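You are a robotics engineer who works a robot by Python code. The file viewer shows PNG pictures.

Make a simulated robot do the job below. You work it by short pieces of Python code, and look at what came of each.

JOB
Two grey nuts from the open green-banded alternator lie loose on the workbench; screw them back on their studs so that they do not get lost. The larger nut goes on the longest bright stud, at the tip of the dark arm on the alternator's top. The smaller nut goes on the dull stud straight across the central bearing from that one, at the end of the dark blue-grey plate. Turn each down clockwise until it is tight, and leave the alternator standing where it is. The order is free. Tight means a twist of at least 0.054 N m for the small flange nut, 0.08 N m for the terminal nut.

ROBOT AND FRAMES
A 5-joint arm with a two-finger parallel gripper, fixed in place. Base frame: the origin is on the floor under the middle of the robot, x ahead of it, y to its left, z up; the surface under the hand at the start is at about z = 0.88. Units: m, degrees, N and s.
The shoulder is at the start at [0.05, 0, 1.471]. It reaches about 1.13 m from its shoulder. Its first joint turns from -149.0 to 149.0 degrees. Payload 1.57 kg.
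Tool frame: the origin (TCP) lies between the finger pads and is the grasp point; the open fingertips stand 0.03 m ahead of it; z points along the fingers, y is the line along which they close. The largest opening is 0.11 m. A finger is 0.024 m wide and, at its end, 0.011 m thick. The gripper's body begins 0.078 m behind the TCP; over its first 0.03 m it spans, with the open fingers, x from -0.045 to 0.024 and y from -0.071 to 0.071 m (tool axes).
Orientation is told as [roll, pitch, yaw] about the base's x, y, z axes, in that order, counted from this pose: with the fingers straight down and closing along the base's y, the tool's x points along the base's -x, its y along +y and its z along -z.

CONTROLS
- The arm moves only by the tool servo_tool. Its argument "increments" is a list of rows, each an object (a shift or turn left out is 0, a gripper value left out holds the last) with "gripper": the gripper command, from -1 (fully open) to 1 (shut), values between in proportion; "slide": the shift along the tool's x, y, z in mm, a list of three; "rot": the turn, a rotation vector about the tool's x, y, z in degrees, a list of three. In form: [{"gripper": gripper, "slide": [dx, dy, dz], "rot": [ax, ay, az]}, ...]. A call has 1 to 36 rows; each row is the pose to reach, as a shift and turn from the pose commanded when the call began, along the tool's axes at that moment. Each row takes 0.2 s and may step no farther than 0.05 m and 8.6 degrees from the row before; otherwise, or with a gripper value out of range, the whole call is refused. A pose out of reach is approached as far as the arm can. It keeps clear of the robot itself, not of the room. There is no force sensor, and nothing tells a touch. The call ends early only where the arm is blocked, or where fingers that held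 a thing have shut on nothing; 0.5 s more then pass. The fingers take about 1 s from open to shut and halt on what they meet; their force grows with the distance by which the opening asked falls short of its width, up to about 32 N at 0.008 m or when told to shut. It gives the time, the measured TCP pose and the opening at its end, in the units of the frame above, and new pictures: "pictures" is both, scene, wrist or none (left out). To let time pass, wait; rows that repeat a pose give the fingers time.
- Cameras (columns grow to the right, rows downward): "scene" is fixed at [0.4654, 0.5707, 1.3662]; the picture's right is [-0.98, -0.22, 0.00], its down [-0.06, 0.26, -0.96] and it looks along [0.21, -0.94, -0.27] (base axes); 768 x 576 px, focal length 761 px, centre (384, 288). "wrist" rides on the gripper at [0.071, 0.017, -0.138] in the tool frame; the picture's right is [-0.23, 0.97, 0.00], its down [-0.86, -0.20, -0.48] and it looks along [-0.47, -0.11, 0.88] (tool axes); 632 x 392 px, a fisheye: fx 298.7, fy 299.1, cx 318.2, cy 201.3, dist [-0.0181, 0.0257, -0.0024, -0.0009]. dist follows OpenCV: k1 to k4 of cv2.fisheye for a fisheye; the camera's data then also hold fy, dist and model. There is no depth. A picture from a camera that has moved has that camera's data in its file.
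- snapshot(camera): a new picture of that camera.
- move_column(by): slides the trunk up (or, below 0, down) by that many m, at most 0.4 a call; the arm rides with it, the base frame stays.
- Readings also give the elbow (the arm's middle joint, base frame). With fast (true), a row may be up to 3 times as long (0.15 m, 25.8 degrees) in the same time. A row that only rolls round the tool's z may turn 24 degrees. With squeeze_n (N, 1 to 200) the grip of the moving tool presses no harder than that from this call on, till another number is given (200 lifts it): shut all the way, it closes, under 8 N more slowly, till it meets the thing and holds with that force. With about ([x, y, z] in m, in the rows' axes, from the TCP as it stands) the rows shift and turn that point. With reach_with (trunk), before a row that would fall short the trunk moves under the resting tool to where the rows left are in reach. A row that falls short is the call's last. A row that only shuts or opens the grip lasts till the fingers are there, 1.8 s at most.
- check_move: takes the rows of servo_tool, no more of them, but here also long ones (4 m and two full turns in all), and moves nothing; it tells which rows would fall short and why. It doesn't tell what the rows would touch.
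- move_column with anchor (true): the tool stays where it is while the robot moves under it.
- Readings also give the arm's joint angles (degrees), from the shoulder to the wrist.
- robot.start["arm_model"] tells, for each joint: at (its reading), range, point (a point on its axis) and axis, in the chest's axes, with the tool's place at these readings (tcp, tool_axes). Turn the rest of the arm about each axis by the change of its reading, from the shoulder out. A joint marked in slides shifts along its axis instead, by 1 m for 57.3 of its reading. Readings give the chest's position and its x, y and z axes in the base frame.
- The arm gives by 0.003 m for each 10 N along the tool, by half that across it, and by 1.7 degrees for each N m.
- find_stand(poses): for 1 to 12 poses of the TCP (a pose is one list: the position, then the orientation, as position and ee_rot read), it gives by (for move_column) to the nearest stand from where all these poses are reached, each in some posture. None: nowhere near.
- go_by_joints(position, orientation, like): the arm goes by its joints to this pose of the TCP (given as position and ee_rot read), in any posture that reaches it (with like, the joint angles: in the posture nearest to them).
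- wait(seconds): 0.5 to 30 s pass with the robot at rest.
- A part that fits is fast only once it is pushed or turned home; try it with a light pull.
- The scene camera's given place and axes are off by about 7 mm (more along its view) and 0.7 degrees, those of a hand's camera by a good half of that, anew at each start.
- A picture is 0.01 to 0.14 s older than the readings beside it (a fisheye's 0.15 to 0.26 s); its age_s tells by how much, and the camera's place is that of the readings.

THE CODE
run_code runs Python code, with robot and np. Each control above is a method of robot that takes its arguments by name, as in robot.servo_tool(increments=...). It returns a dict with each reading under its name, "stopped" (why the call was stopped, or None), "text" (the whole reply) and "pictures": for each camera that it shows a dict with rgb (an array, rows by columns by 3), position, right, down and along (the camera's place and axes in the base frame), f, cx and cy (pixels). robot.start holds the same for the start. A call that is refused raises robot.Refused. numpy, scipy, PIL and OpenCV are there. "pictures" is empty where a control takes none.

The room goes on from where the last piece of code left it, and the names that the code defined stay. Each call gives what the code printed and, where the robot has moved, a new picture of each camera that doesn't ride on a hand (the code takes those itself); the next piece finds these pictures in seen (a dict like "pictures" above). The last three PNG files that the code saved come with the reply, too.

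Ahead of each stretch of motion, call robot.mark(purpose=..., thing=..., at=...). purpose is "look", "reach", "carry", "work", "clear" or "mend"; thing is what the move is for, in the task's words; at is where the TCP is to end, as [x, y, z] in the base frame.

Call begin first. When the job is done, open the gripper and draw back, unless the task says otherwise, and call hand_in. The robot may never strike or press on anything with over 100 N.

Request:
begin()

```text
The code runs in /workdir/runs/start0.
clock: 0.0
position: [0.795, -0.2014, 1.2333]
ee_rot: [0.0, -0.1, 0.0]
finger_gap: 0.1099
joint angles: [15.1, 0.0, 0.0, 14.4, 0.0, -90.0, -15.1]
elbow: [0.6956, -0.1772, 1.4712]
trunk travel left (down, up): [-0.966, 0.004]
chest position: [0.0002, 0.0003, 1.4705]
chest axes: [[1.0, 0.0, 0.0001], [0.0, 1.0, 0.0], [-0.0001, 0.0, 1.0]]
at 0 s; pictures: scene
```

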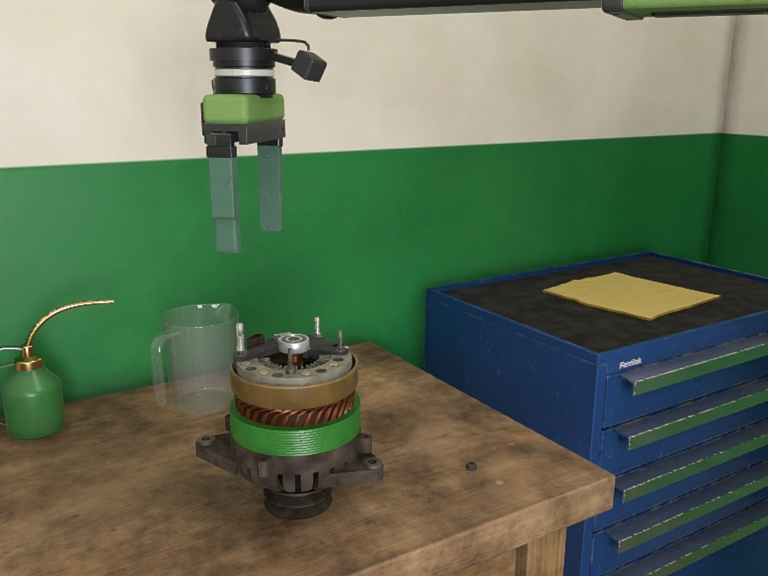

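```python
import json, cv2
from PIL import Image
print(robot.start.keys())
for k,v in robot.start.items():
    if k not in('pictures',): print(k, v)
w=robot.snapshot(camera='wrist'); s=robot.snapshot(camera='scene')
print(w['text'])
P=w['pictures']['wrist']; S=s['pictures']['scene']
print({k:v for k,v in P.items() if k!='rgb'}); print({k:v for k,v in S.items() if k!='rgb'})
Image.fromarray(P['rgb']).resize((1264,784),Image.LANCZOS).save('w.png')
Image.fromarray(S['rgb']).crop((170,290,560,550)).resize((1560,1040),Image.LANCZOS).save('s.png')
```

```text
dict_keys(['stopped', 'text', 'clock', 'position', 'ee_rot', 'finger_gap', 'joint angles', 'elbow', 'trunk travel left (down, up)', 'chest position', 'chest axes', 'pictures', 'arm_model'])
stopped None
text clock: 0.0
position: [0.795, -0.2014, 1.2333]
ee_rot: [0.0, -0.1, 0.0]
finger_gap: 0.1099
joint angles: [15.1, 0.0, 0.0, 14.4, 0.0, -90.0, -15.1]
elbow: [0.6956, -0.1772, 1.4712]
trunk travel left (down, up): [-0.966, 0.004]
chest position: [0.0002, 0.0003, 1.4705]
chest axes: [[1.0, 0.0, 0.0001], [0.0, 1.0, 0.0], [-0.0001, 0.0, 1.0]]
clock 0.0
position [0.795, -0.2014, 1.2333]
ee_rot [0.0, -0.1, 0.0]
finger_gap 0.1099
joint angles [15.1, 0.0, 0.0, 14.4, 0.0, -90.0, -15.1]
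elbow [0.6956, -0.1772, 1.4712]
trunk travel left (down, up) [-0.966, 0.004]
chest position [0.0002, 0.0003, 1.4705]
chest axes [[1.0, 0.0, 0.0001], [0.0, 1.0, 0.0], [-0.0001, 0.0, 1.0]]
arm_model {'at': [15.13, 0.0, 0.0, 14.39, 0.0, -90.0, -15.13], 'range': [[-147.0, 147.0], [0.0, 0.0], [0.0, 0.0], [0.0, 22.0], [-164.0, 164.0], [-115.0, 115.0], [-172.0, 172.0]], 'point': [[0.0501, 0.0, -0.1099], [0.0501, 0.0, 0.0001], [0.4362, -0.1044, 0.0001], [0.6979, -0.1752, 0.0001], [0.6979, -0.1752, 0.0001], [0.7945, -0.2013, 0.0001], [0.7945, -0.2013, -0.0649]], 'axis': [[-0.0001, 0.0, -1.0], [0.0, 0.0, 0.0], [0.0, 0.0, 0.0], [0.9653, -0.261, -0.0001], [0.9653, -0.261, -0.0001], [-0.261, -0.9653, 0.0001], [-0.0001, 0.0, -1.0]], 'slides': [False, False, False, True, False, False, False], 'tcp': [0.7944, -0.2013, -0.2379], 'tool_axes': [[-1.0, -0.0001, 0.0001], [-0.0001, 1.0, 0.0], [-0.0001, 0.0, -1.0]]}
taken
{'position': array([ 0.7235, -0.1843,  1.3696]), 'right': array([2.272e-01, 9.739e-01, 4.000e-04]), 'down': array([ 0.8551, -0.1997,  0.4784]), 'along': array([ 0.466 , -0.1084, -0.8781]), 'f': 298.7, 'cx': 318.2, 'cy': 201.3, 'fy': 299.1, 'dist': array([-0.0181,  0.0257, -0.0024, -0.0009]), 'model': 'fisheye', 'age_s': 0.191}
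{'position': array([0.4654, 0.5707, 1.3662]), 'right': array([-0.9756, -0.2197,  0.    ]), 'down': array([-0.0585,  0.2596, -0.9639]), 'along': array([ 0.2118, -0.9404, -0.2661]), 'f': 761.2, 'cx': 384.0, 'cy': 288.0, 'age_s': 0.027}
at 0 s; pictures: w.png, s.png
```

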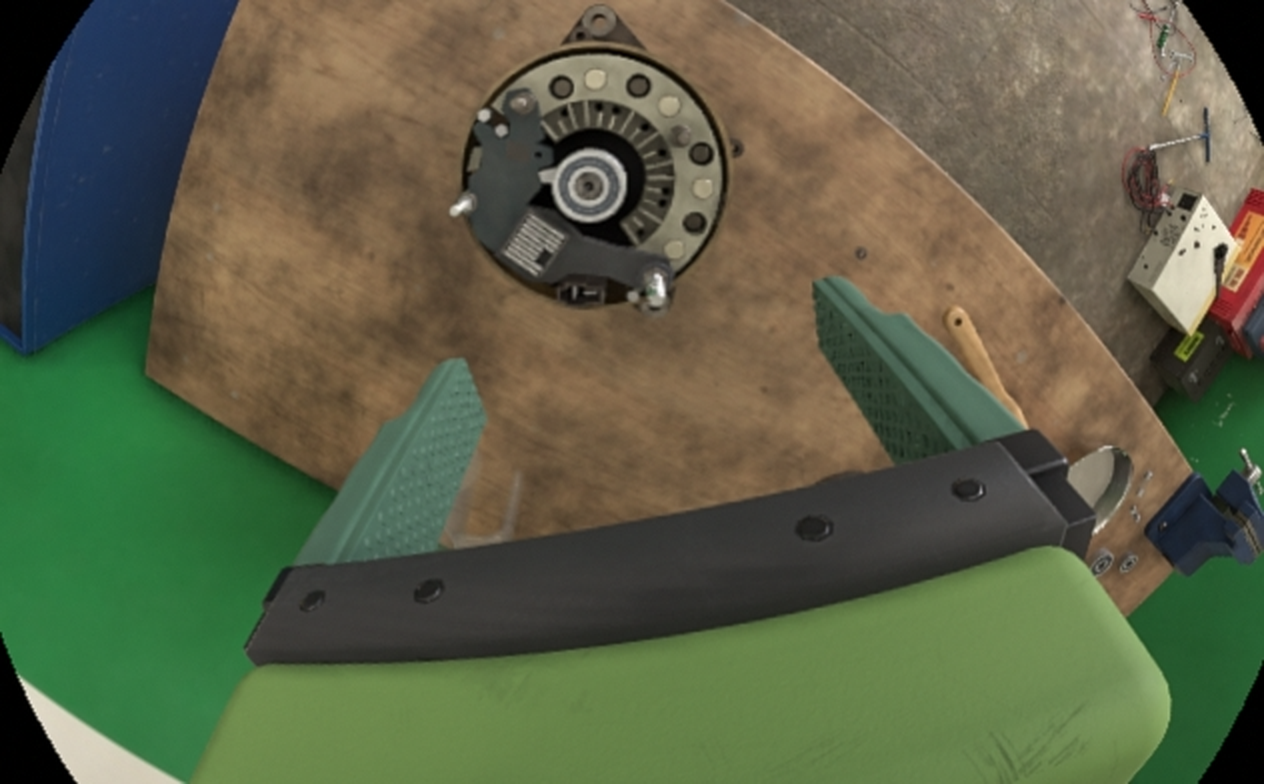

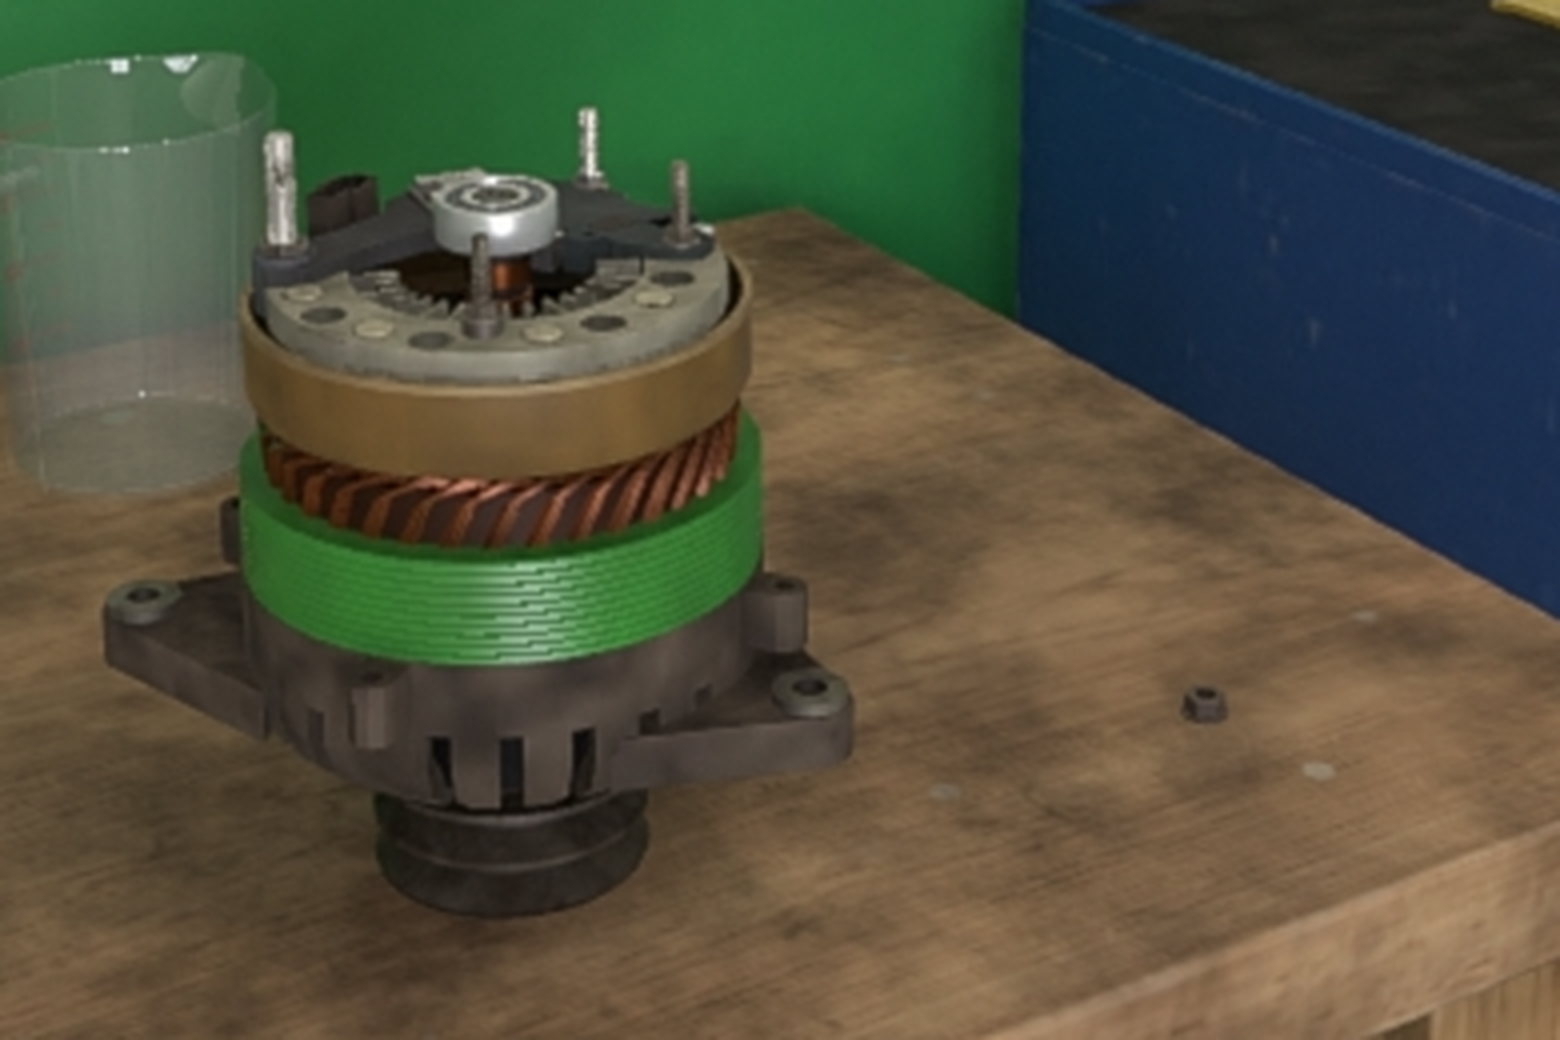

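```python
from scipy.spatial.transform import Rotation as Rot
np.set_printoptions(precision=4,suppress=True,linewidth=150)
def cam_R(P): return np.stack([P['right'],P['down'],P['along']],1)
def ray_c(P,u,v):
    if P.get('model')=='fisheye':
        K=np.array([[P['f'],0,P['cx']],[0,P['fy'],P['cy']],[0,0,1]])
        xd=(u-P['cx'])/P['f']; yd=(v-P['cy'])/P['fy']; td=np.hypot(xd,yd); t=td; k=P['dist']
        for _ in range(20):
            t=td/(1+k[0]*t**2+k[1]*t**4+k[2]*t**6+k[3]*t**8)
        s=np.sin(t)/max(td,1e-12); d=np.array([xd*s,yd*s,np.cos(t)])
    else: d=np.array([(u-P['cx'])/P['f'],(v-P['cy'])/P['f'],1.])
    return d/np.linalg.norm(d)
def ray(P,u,v):
    d=cam_R(P)@ray_c(P,u,v); return np.array(P['position']),d/np.linalg.norm(d)
def proj_c(P,c):
    c=np.atleast_2d(c)
    if P.get('model')=='fisheye':
        r=np.hypot(c[:,0],c[:,1]); t=np.arctan2(r,c[:,2]); k=P['dist']
        td=t*(1+k[0]*t**2+k[1]*t**4+k[2]*t**6+k[3]*t**8); s=td/np.maximum(r,1e-12)
        return np.stack([P['cx']+P['f']*c[:,0]*s,P['cy']+P['fy']*c[:,1]*s],1)
    return np.stack([P['cx']+P['f']*c[:,0]/c[:,2],P['cy']+P['f']*c[:,1]/c[:,2]],1)
def proj(P,X): return proj_c(P,(np.atleast_2d(X)-P['position'])@cam_R(P))
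def onz(P,u,v,z):
    o,d=ray(P,u,v); return o+d*(z-o[2])/d[2]
def tri(rs):
    A=np.zeros((3,3));b=np.zeros(3)
    for o,d in rs:
        M=np.eye(3)-np.outer(d,d);A+=M;b+=M@o
    X=np.linalg.solve(A,b)
    return X,[np.linalg.norm(np.cross(X-o,d)) for o,d in rs]
def crop(P,u,v,h,sc,name,hw=None):
    hw=hw or h
    im=Image.fromarray(P['rgb'] if isinstance(P,dict) else P).crop((int(u-hw),int(v-h),int(u+hw),int(v+h))).resize((2*hw*sc,2*h*sc),Image.BICUBIC)
    if name: im.save(name)
    return im
def avg(camera,n=6):
    ps=[robot.snapshot(camera=camera)['pictures'][camera] for _ in range(n)]
    Q=dict(ps[-1]); Q['fl']=np.mean([p['rgb'].astype(float) for p in ps],0); Q['rgb']=Q['fl'].round().astype(np.uint8); return Q
W0=avg('wrist');S0=avg('scene')
print('nutA',onz(S0,471.2,466.3,0.884)); print('nutB',onz(W0,430.5,127,0.884))
print('A in wrist',proj(W0,onz(S0,471.2,466.3,0.884)), 'B in scene',proj(S0,onz(W0,430.5,127,0.884)))
for n,sp,wp in [('long',(239.5,323),(328,144)),('dull',(340,330),(259,51)),('bright2',(317,317),(227.5,105.5)),('dull2',(290,348.5),(342,68)),('bearing',(294,338.5),(294.5,92.5))]:
    print(n,tri([ray(S0,*sp),ray(W0,*wp)]))
crop(W0,298,85,85,7,'w.png',90)
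crop(W0,430,127,20,20,'w2.png')
crop(S0,471,466,20,20,'s.png')
```

```text
nutA [ 0.55   -0.3163  0.884 ]
nutB [ 0.8824 -0.0205  0.884 ]
A in wrist [[212.2717 -22.2309]] B in scene [[111.1086 570.6961]]
long (array([ 0.8077, -0.1952,  1.0984]), [np.float64(0.0016800017059167723), np.float64(0.0016800017059168668)])
dull (array([ 0.7041, -0.2386,  1.0825]), [np.float64(0.003795784200600123), np.float64(0.0037957842005999615)])
bright2 (array([ 0.7468, -0.2842,  1.0816]), [np.float64(0.0039683853363233325), np.float64(0.003968385336323324)])
dull2 (array([ 0.7397, -0.167 ,  1.0829]), [np.float64(0.003337398495305363), np.float64(0.0033373984953054625)])
bearing (array([ 0.7531, -0.2167,  1.0764]), [np.float64(0.0037493027284498277), np.float64(0.0037493027284498403)])
at 0 s; pictures: w.png, w2.png, s.png
```

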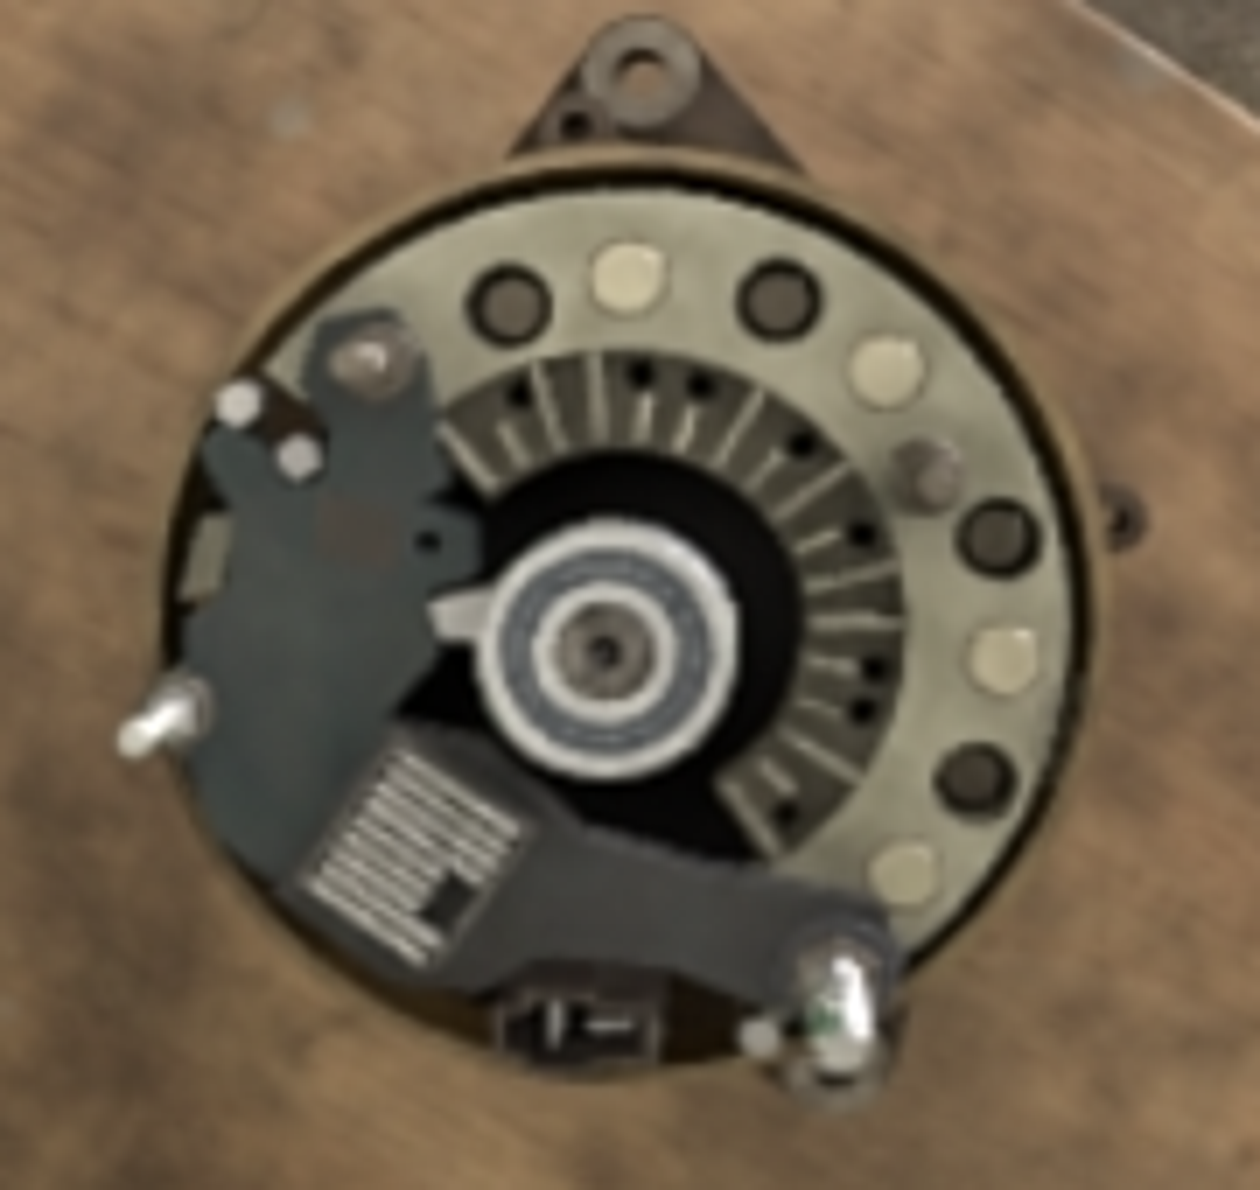

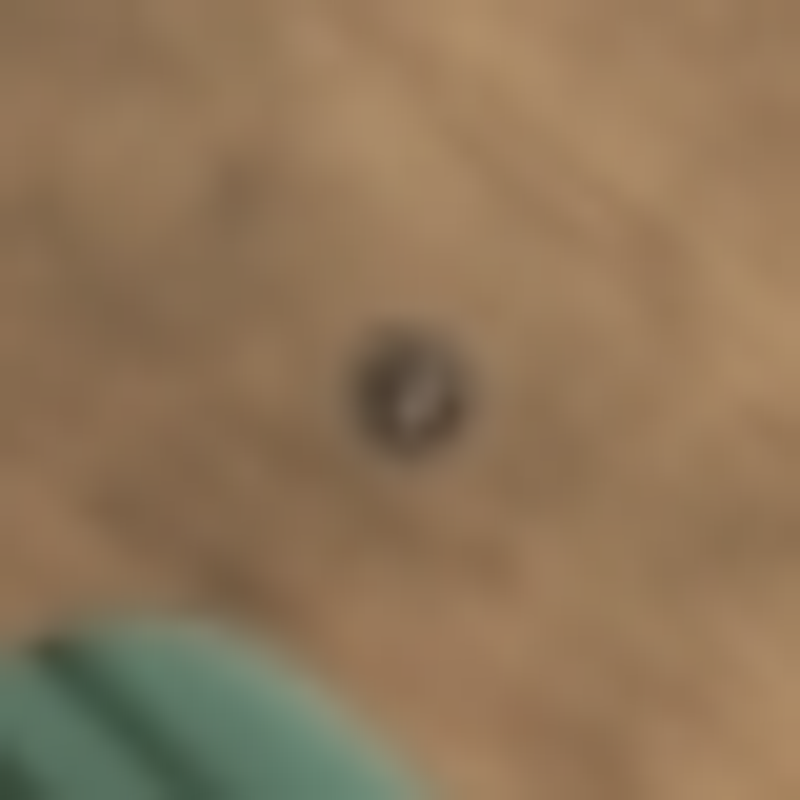

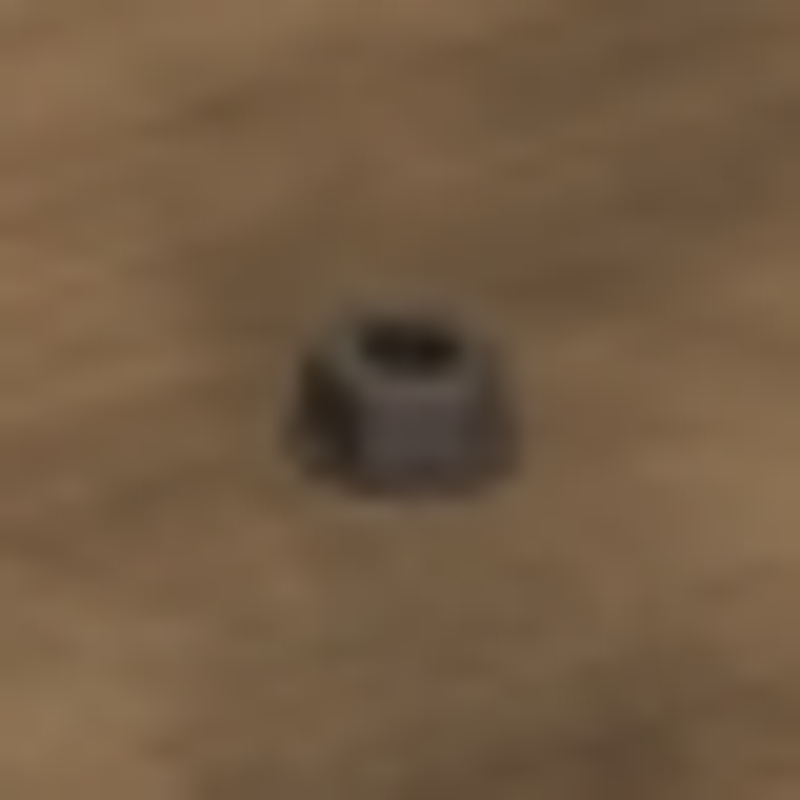

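```python
print(robot.check_move(increments=[{'slide':[245,-115,0]},{'slide':[245,-115,30]},{'slide':[245,-115,100]},{'slide':[245,-115,320]}])['text'])
print(robot.find_stand(poses=[[0.55,-0.316,0.912,0,0,0],[0.8077,-0.195,1.13,0,0,0]])['text'])
print(robot.find_stand(poses=[[0.55,-0.316,0.912,0,0,0]])['text'])
print(robot.check_move(increments=[{'rot':[0,0,-150]},{'rot':[0,0,0]},{'rot':[0,0,150],'slide':[0,0,1]}])['text'])
crop(S0,111,556,20,10,'s2.png',60)
crop(S0,292,350,42,10,'s.png',72)
crop(S0,245,190,75,7,'s3.png',60)
```

```text
would fall short: row 2, 3, 4 (row 2: the arm can't take that pose from this posture; short by 0.03 m and 0.0 degrees; no clear posture reaches the last pose from here; with reach_with the robot looks for a place from which the rows are in reach)
by: None
by: None
every row is in reach
at 0 s; pictures: scene, s2.png, s.png, s3.png
```

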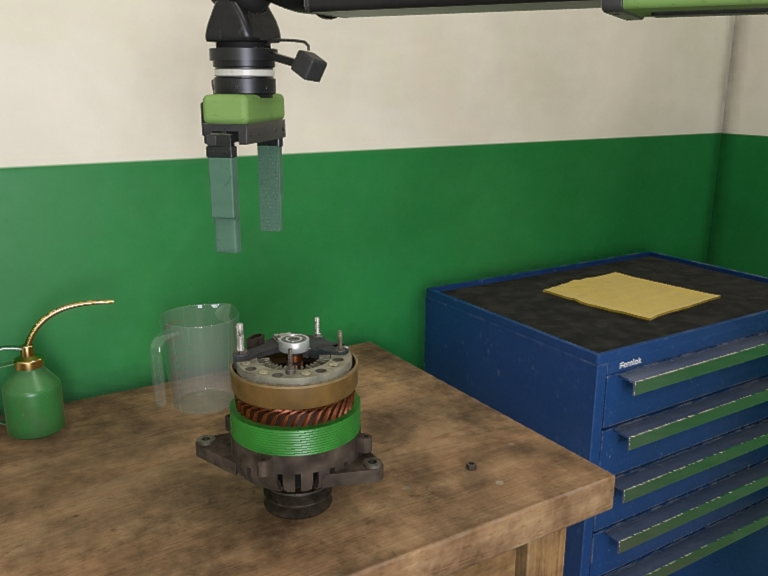

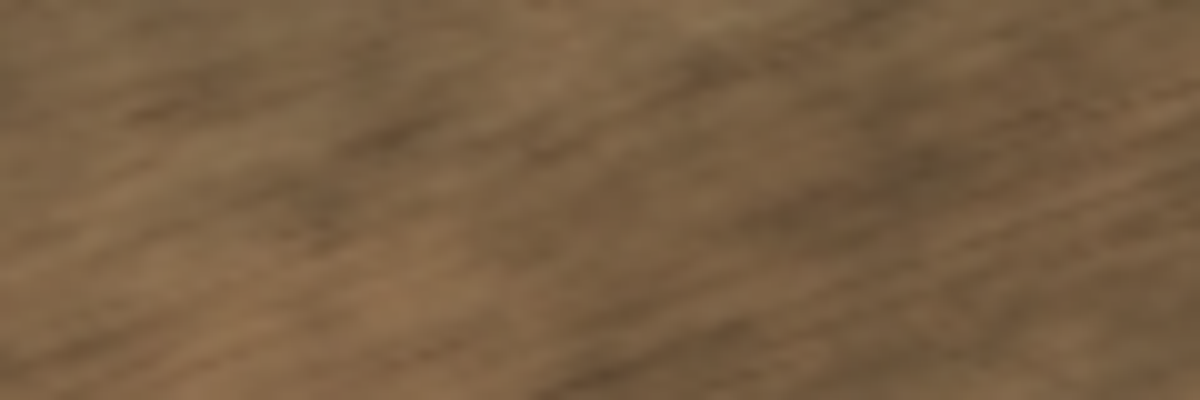

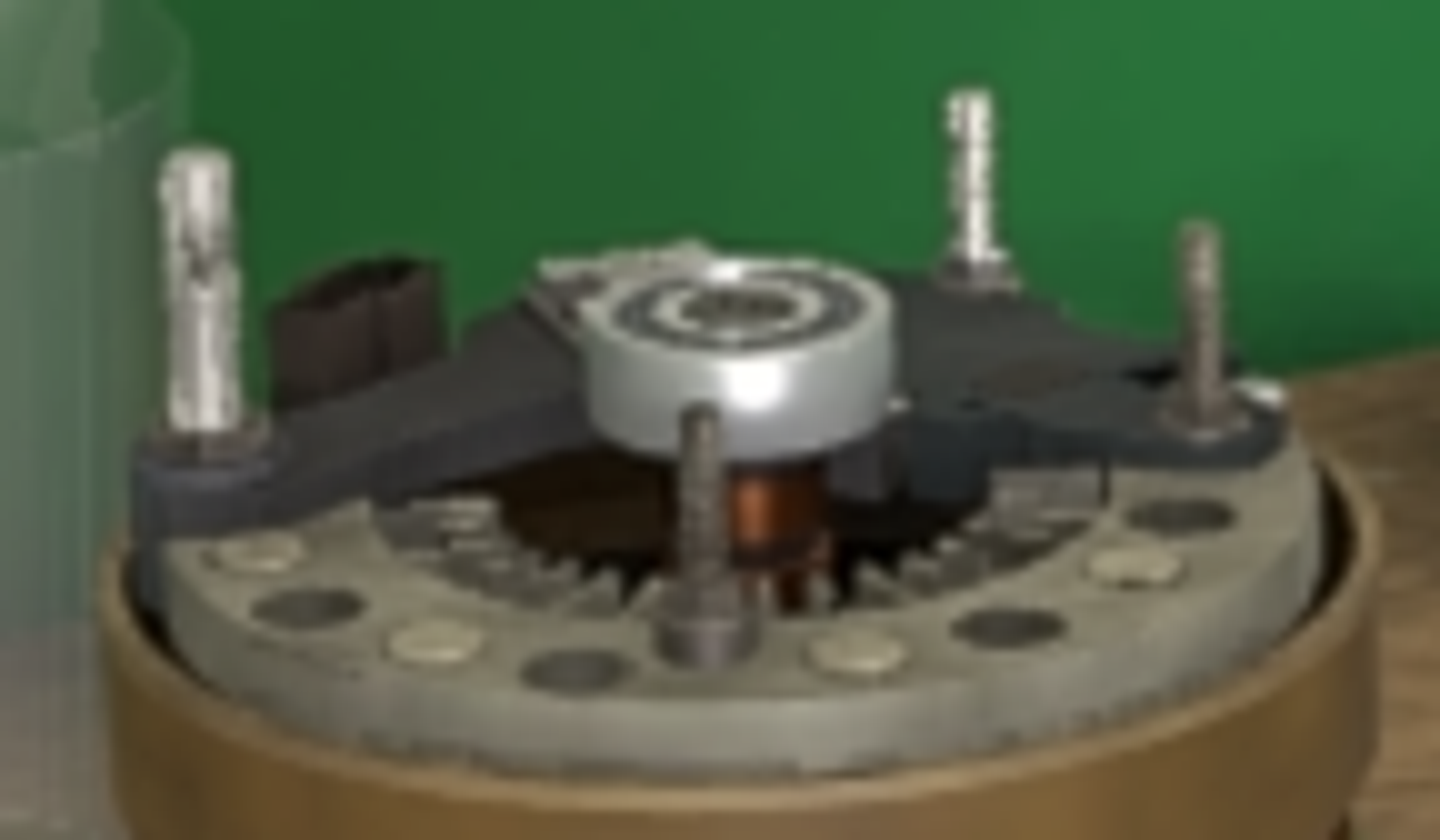

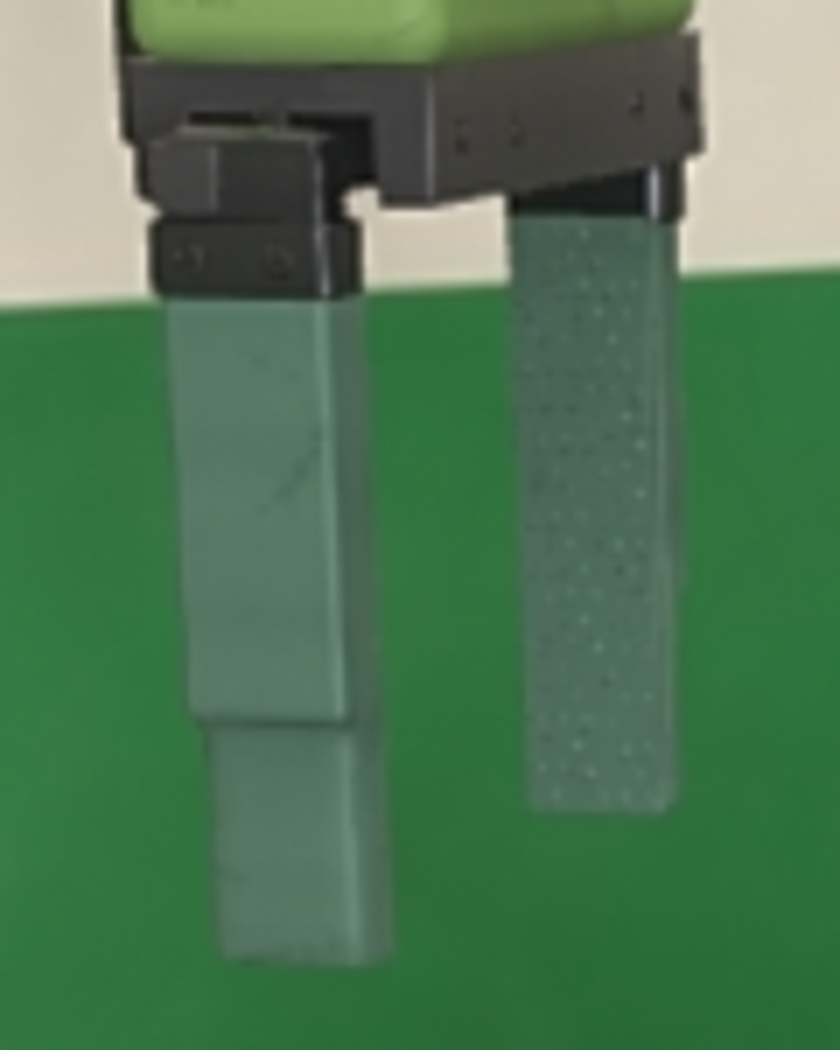

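```python
for dz in (1,3,5,10,20,50):
    print(dz, robot.check_move(increments=[{'slide':[0,0,dz]}])['text'])
for kw in ({'reach_with':'trunk'},):
    try: print(robot.check_move(increments=[{'slide':[245,-115,0]},{'slide':[245,-115,100]}],**kw)['text'])
    except Exception as e: print('E',e)
for z in (1.2333,1.1833,1.1333,1.0,0.9333):
    print(z,robot.find_stand(poses=[[0.55,-0.316,z,0,0,0]])['text'])
print([m for m in dir(robot) if not m.startswith('_')])
```

```text
1 every row is in reach
3 every row is in reach
5 would fall short: row 1 (row 1: the arm can't take that pose from this posture; short by 0.005 m and 0.0 degrees; no clear posture reaches the last pose from here; with reach_with the robot looks for a place from which the rows are in reach)
10 would fall short: row 1 (row 1: the arm can't take that pose from this posture; short by 0.01 m and 0.0 degrees; no clear posture reaches the last pose from here; with reach_with the robot looks for a place from which the rows are in reach)
20 would fall short: row 1 (row 1: the arm can't take that pose from this posture; short by 0.02 m and 0.0 degrees; no clear posture reaches the last pose from here; with reach_with the robot looks for a place from which the rows are in reach)
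50 would fall short: row 1 (row 1: the arm can't take that pose from this posture; short by 0.05 m and 0.0 degrees; the last pose is in reach with the trunk moved by -0.05 m; with reach_with the robot looks for a place from which the rows are in reach)
would fall short: row 2 (row 2: the arm can't take that pose from this posture; short by 0.1 m and 0.0 degrees; the last pose is in reach with the trunk moved by -0.1 m; with reach_with the robot looks for a place from which the rows are in reach)
1.2333 by: 0.0
1.1833 by: None
1.1333 by: -0.1
1.0 by: None
0.9333 by: -0.3
['Refused', 'start']
at 0 s; pictures: scene
```

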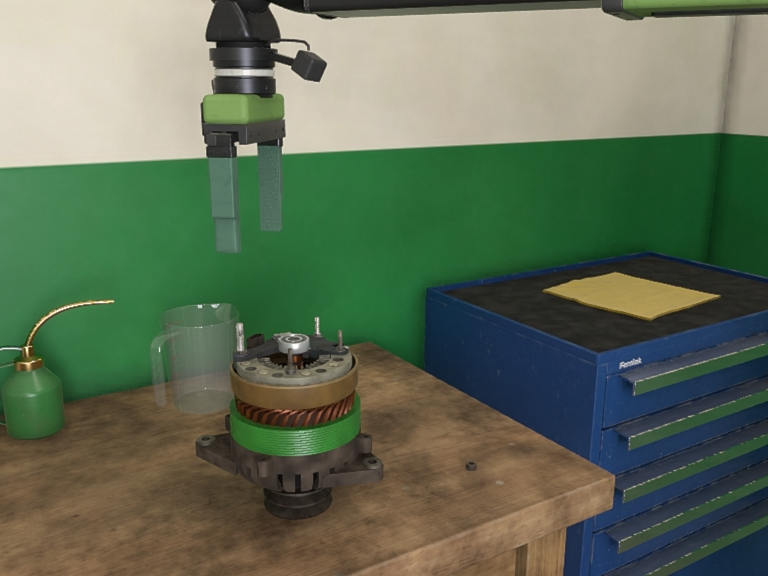

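```python
R0=np.diag([-1.,1,-1])
def Rtool(rpy): return Rot.from_euler('xyz',rpy,degrees=True).as_matrix()@R0
def gv(gap): return float(np.clip(1-2*gap/0.11,-1,1))
cmd={'p':np.array([0.7946,-0.2013,1.233]),'yaw':0.0}
LOG=[]
def show(r):
    print('t',r['clock'],'p',r['position'],'rot',r['ee_rot'],'gap',r['finger_gap'],'j',r['joint angles'],'chest',r['chest position'],'stop',r['stopped'])
def rows_for(wps):
    R=Rtool([0,0,cmd['yaw']]); rows=[]
    for p,y,g in wps:
        row={'slide':[float(x) for x in R.T@(np.array(p)-cmd['p'])*1000],'rot':[0,0,float(-(y-cmd['yaw']))]}
        if g is not None: row['gripper']=float(g)
        rows.append(row)
    return rows
def run(wps,quiet=False,**kw):
    r=robot.servo_tool(increments=rows_for(wps),**kw)
    cmd['p']=np.array(wps[-1][0],float);cmd['yaw']=wps[-1][1]
    LOG.append((dict(cmd),{k:v for k,v in r.items() if k!='pictures'}))
    if not quiet or r['stopped']: show(r)
    return r
def ease(t): return t*t*(3-2*t)
VIEWS=[dict(P=W0,r=robot.start,S=S0,cmd=dict(cmd))]
def view(r,n=6):
    V=dict(P=avg('wrist',n),S=avg('scene',n),r=r,cmd=dict(cmd)); VIEWS.append(V); return V
robot.mark(purpose='reach',thing='larger nut',at=[0.55,-0.316,0.912])
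p0=cmd['p'].copy(); p1=np.array([0.55,-0.316,1.213]); N=13
wps=[]
for i in range(1,N+1):
    s=ease(i/N); p=p0+(p1-p0)*s; p[2]=p0[2]+(p1[2]-p0[2])*{N-1:0.15,N:1}.get(i,0)
    wps.append((p,70*s,-1+(gv(0.03)+1)*min(1,i/8)))
r=run(wps); print(r['text'])
V=view(r)
Image.fromarray(V['P']['rgb']).resize((1264,784),Image.LANCZOS).save('w.png')
```

```text
t 3.0 p [0.5546, -0.3139, 1.2336] rot [-0.1, -0.2, 68.7] gap 0.0294 j [32.0, 0.0, 0.0, 4.2, 0.2, -89.9, -100.7] chest [0.0002, 0.0003, 1.4705] stop None
clock: 3.0
position: [0.5546, -0.3139, 1.2336]
ee_rot: [-0.1, -0.2, 68.7]
finger_gap: 0.0294
joint angles: [32.0, 0.0, 0.0, 4.2, 0.2, -89.9, -100.7]
elbow: [0.4667, -0.2639, 1.4742]
out of reach, approached as far as the arm can: row 13 (row 13: the arm can't take that pose from this posture; short by 0.02 m and 1.0 degrees)
joints allow a turn about the tool's z of: [270.0, -70.0]
trunk travel left (down, up): [-0.966, 0.004]
chest position: [0.0002, 0.0003, 1.4705]
chest axes: [[1.0, 0.0, 0.0001], [0.0, 1.0, 0.0], [-0.0001, 0.0, 1.0]]
at 3 s; pictures: scene, w.png
```

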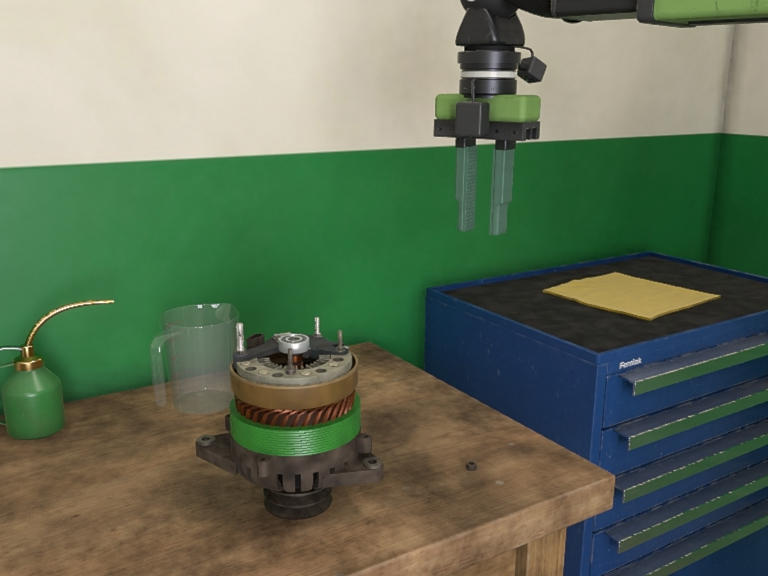

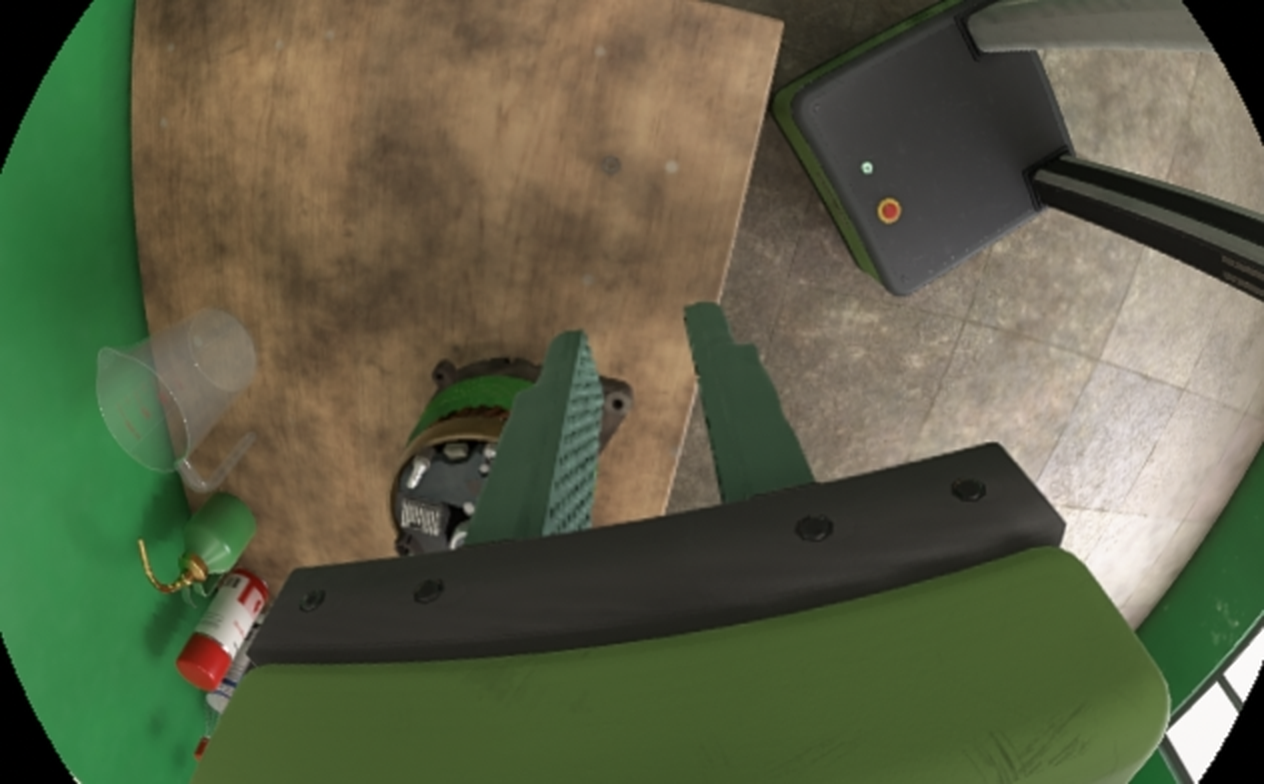

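```python
cmd['p']=np.array([*wps[-2][0][:2],1.233]);cmd['yaw']=wps[-2][1]; VIEWS[-1]['cmd']=dict(cmd); print(cmd)
def ortho(P,x0,x1,y0,y1,z,res):
    xs=np.arange(x0,x1,res);ys=np.arange(y1,y0,-res)
    X,Y=np.meshgrid(xs,ys); uv=proj(P,np.stack([X.ravel(),Y.ravel(),np.full(X.size,z)],1)).astype(np.float32)
    src=P.get('fl',P['rgb']).astype(np.float32)
    return cv2.remap(src,uv[:,0].reshape(X.shape),uv[:,1].reshape(X.shape),cv2.INTER_CUBIC)
W1=VIEWS[1]['P']
def hp(a,s=8):
    g=a.mean(2); return g-cv2.GaussianBlur(g,(0,0),s)
for z in np.arange(0.86,0.905,0.005):
    a=hp(ortho(W0,0.62,0.8,-0.5,-0.38,z,0.001));b=hp(ortho(W1,0.62,0.8,-0.5,-0.38,z,0.001))
    m=cv2.matchTemplate(a,b[20:-20,20:-20],cv2.TM_CCOEFF_NORMED); _,mx,_,loc=cv2.minMaxLoc(m)
    print(round(z,3),round(mx,2),loc[0]-20,loc[1]-20)
print(tri([ray(S0,471.2,466.3),ray(W1,305,82.5)]))
for V in VIEWS:
    r=V['r'];R=Rtool(r['ee_rot']);print(R.T@(V['P']['position']-r['position']));print(R.T@cam_R(V['P']))
crop(W1,305,82,20,20,'w2.png')
```

```text
{'p': array([ 0.5541, -0.3141,  1.233 ]), 'yaw': 68.82111970869367}
0.86 0.98 -5 8
0.865 0.97 -3 6
0.87 0.97 0 4
0.875 0.97 2 2
0.88 0.98 4 0
0.885 0.98 6 -2
0.89 0.98 8 -4
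0.895 0.97 10 -6
0.9 0.97 12 -7
0.905 0.98 14 -9
(array([ 0.5562, -0.3442,  0.8691]), [np.float64(0.003524706732201635), np.float64(0.003524706732201859)])
[ 0.0713  0.0171 -0.1364]
[[-0.2272 -0.8559 -0.4645]
 [ 0.9739 -0.1997 -0.1084]
 [-0.     -0.4769  0.8789]]
[ 0.0717  0.0177 -0.1362]
[[-0.228  -0.8549 -0.4658]
 [ 0.9736 -0.2001 -0.1093]
 [ 0.0001 -0.4786  0.8781]]
at 3 s; pictures: w2.png
```

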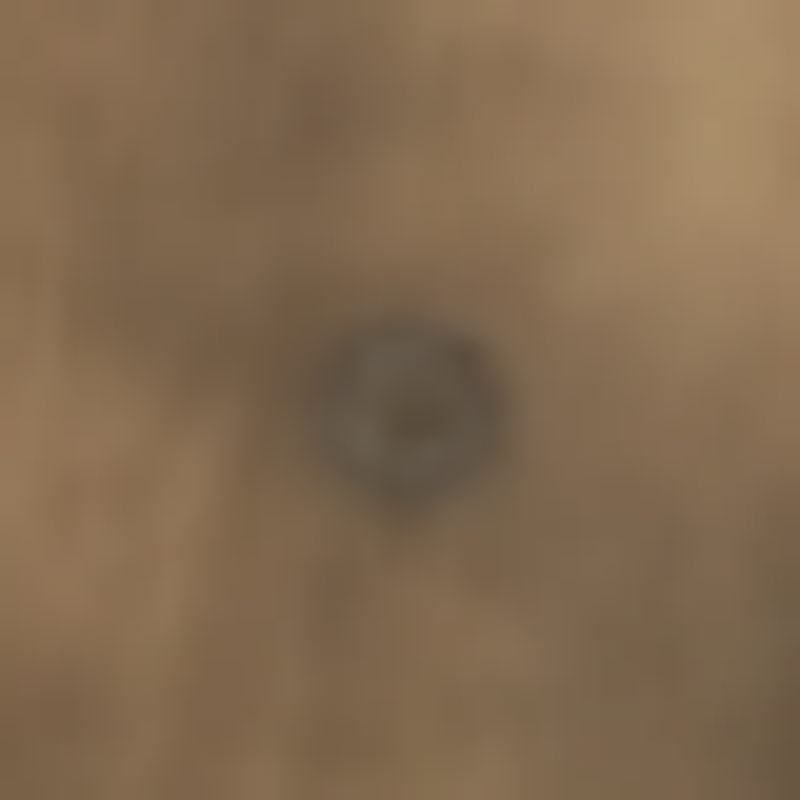

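```python
def col(by,quiet=False):
    r=robot.move_column(by=float(by)); cmd['p']=cmd['p']+[0,0,by]
    LOG.append((dict(cmd),{k:v for k,v in r.items() if k!='pictures'}))
    if not quiet or r['stopped']: show(r)
    return r
robot.mark(purpose='reach',thing='larger nut',at=[0.556,-0.344,0.908])
r=col(-0.27); print(r['text'])
V=view(r); W2=V['P']
Image.fromarray(V['P']['rgb']).resize((1264,784),Image.LANCZOS).save('w.png')
uv=proj(W2,[0.556,-0.344,0.878])[0];print(uv)
crop(W2,*uv,30,14,'w2.png')
```

```text
t 6.5 p [0.5546, -0.3146, 0.9633] rot [-0.1, 0.0, 68.6] gap 0.0294 j [32.0, 0.0, 0.0, 4.2, 0.1, -90.0, -100.6] chest [0.0003, 0.0002, 1.2005] stop None
clock: 6.5
position: [0.5546, -0.3146, 0.9633]
ee_rot: [-0.1, 0.0, 68.6]
finger_gap: 0.0294
joint angles: [32.0, 0.0, 0.0, 4.2, 0.1, -90.0, -100.6]
elbow: [0.4666, -0.2635, 1.1991]
trunk travel left (down, up): [-0.696, 0.274]
chest position: [0.0003, 0.0002, 1.2005]
chest axes: [[1.0, 0.0, 0.0001], [0.0, 1.0, 0.0], [-0.0001, 0.0, 1.0]]
[292.9235 118.6417]
at 6 s; pictures: scene, w.png, w2.png
```

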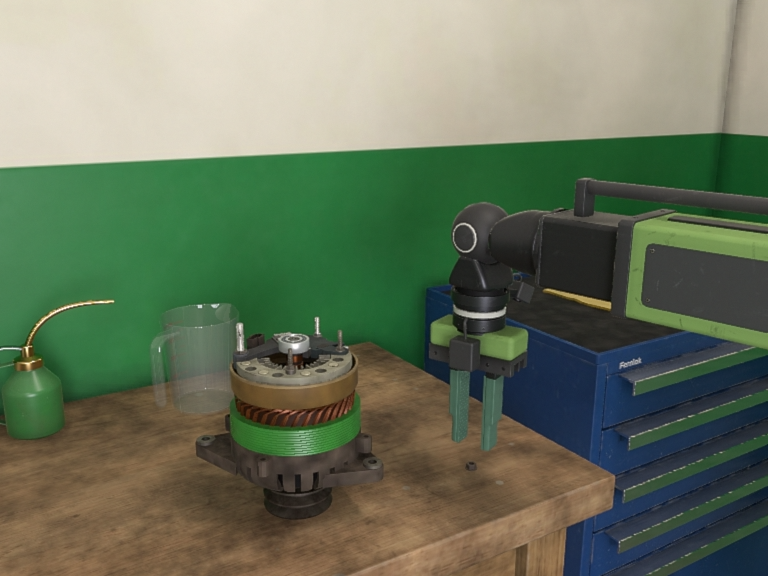

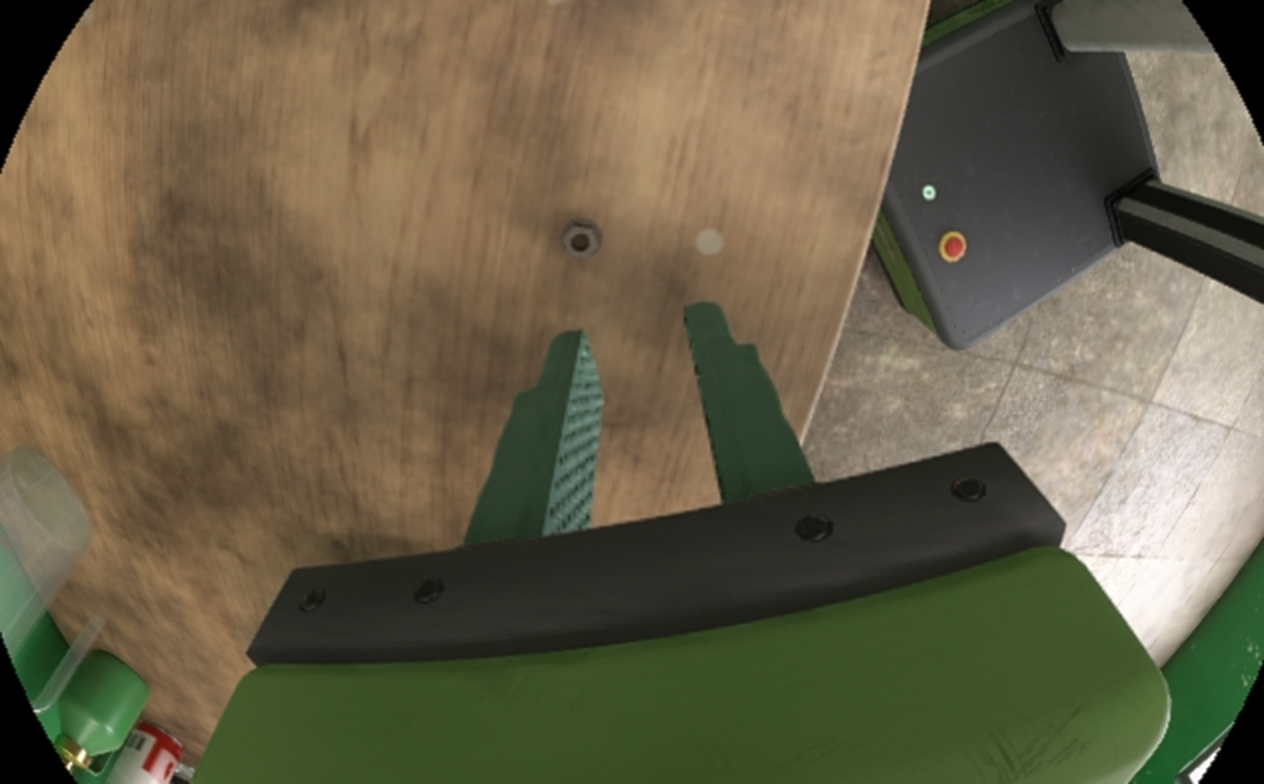

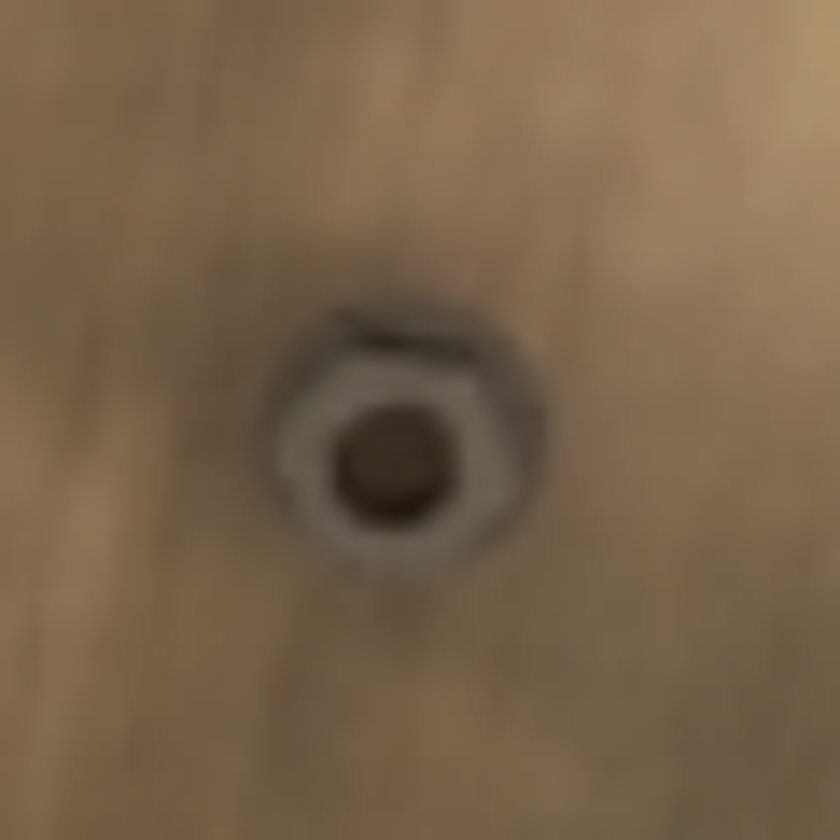

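```python
for V in VIEWS: print(V['P']['position'],V['P']['right'],V['P']['down'],V['P']['along'])
def subpix(m):
    _,mx,_,(x,y)=cv2.minMaxLoc(m)
    if x in(0,m.shape[1]-1) or y in (0,m.shape[0]-1): return 0,x,y,0
    ys,xs=np.mgrid[-1:2,-1:2];A=np.stack([np.ones(9),xs.ravel(),ys.ravel(),xs.ravel()**2,(xs*ys).ravel(),ys.ravel()**2],1)
    c=np.linalg.lstsq(A,m[y-1:y+2,x-1:x+2].ravel(),rcond=None)[0]
    H=np.array([[2*c[3],c[4]],[c[4],2*c[5]]]);d=-np.linalg.solve(H,c[1:3])
    return mx,x+d[0],y+d[1],-np.linalg.eigvalsh(H).max()
def plane_matches(A,B,z,box,res=0.001,half=16,srch=14,step=20,thr=0.9):
    x0,x1,y0,y1=box
    oa=ortho(A,*box,z,res);ob=ortho(B,*box,z,res)
    def wood(o): return (o[...,0]>o[...,1]*1.08)&(o[...,1]>o[...,2]*1.1)&(o[...,0]>45)
    wa,wb=wood(oa),wood(ob)
    a=cv2.GaussianBlur(hp(np.log(np.maximum(oa,1)),5),(0,0),1.0);b=cv2.GaussianBlur(hp(np.log(np.maximum(ob,1)),5),(0,0),1.0);out=[]
    m=half+srch
    for i in range(m,a.shape[0]-m-1,step):
        for j in range(m,a.shape[1]-m-1,step):
            if wa[i-half-8:i+half+9,j-half-8:j+half+9].mean()<0.995 or wb[i-half-8:i+half+9,j-half-8:j+half+9].mean()<0.995: continue
            mm=cv2.matchTemplate(b[i-m:i+m+1,j-m:j+m+1],a[i-half:i+half+1,j-half:j+half+1],cv2.TM_CCOEFF_NORMED)
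            mx,x,y,cv=subpix(mm)
            if mx<thr or cv<0.01: continue
            Xa=[x0+j*res,y1-i*res,z];Xb=[x0+(j+x-srch)*res,y1-(i+y-srch)*res,z]
            out.append((proj(A,Xa)[0],proj(B,Xb)[0]))
    return out
box=(0.42,1.0,-0.65,0.1)
M={}
for a,b in((0,1),(1,2),(0,2)):
    M[a,b]=plane_matches(VIEWS[a]['P'],VIEWS[b]['P'],0.876,box); print(a,b,len(M[a,b]))
for a in (0,1,2):
    M[a,'S']=plane_matches(VIEWS[a]['P'],S0,0.868,box,res=0.0015,srch=16,thr=0.7,step=14); print(a,len(M[a,'S']))
crop(W2,318,175,45,12,'w2.png',65)
crop(W0,225,200,35,12,'w3.png',35)
crop(W0,425,160,35,12,'w4.png',35)
```

```text
[ 0.7235 -0.1843  1.3696] [0.2272 0.9739 0.0004] [ 0.8551 -0.1997  0.4784] [ 0.466  -0.1084 -0.8781]
[ 0.5117 -0.3746  1.3695] [-0.8243  0.5661 -0.001 ] [0.4956 0.7226 0.4819] [ 0.2736  0.3966 -0.8763]
[ 0.5116 -0.3747  1.0998] [-0.8234  0.5674 -0.0003] [0.4975 0.7223 0.4804] [ 0.2728  0.3955 -0.877 ]
0 1 226
1 2 222
0 2 154
0 64
1 97
2 37
at 6 s; pictures: w2.png, w3.png, w4.png
```

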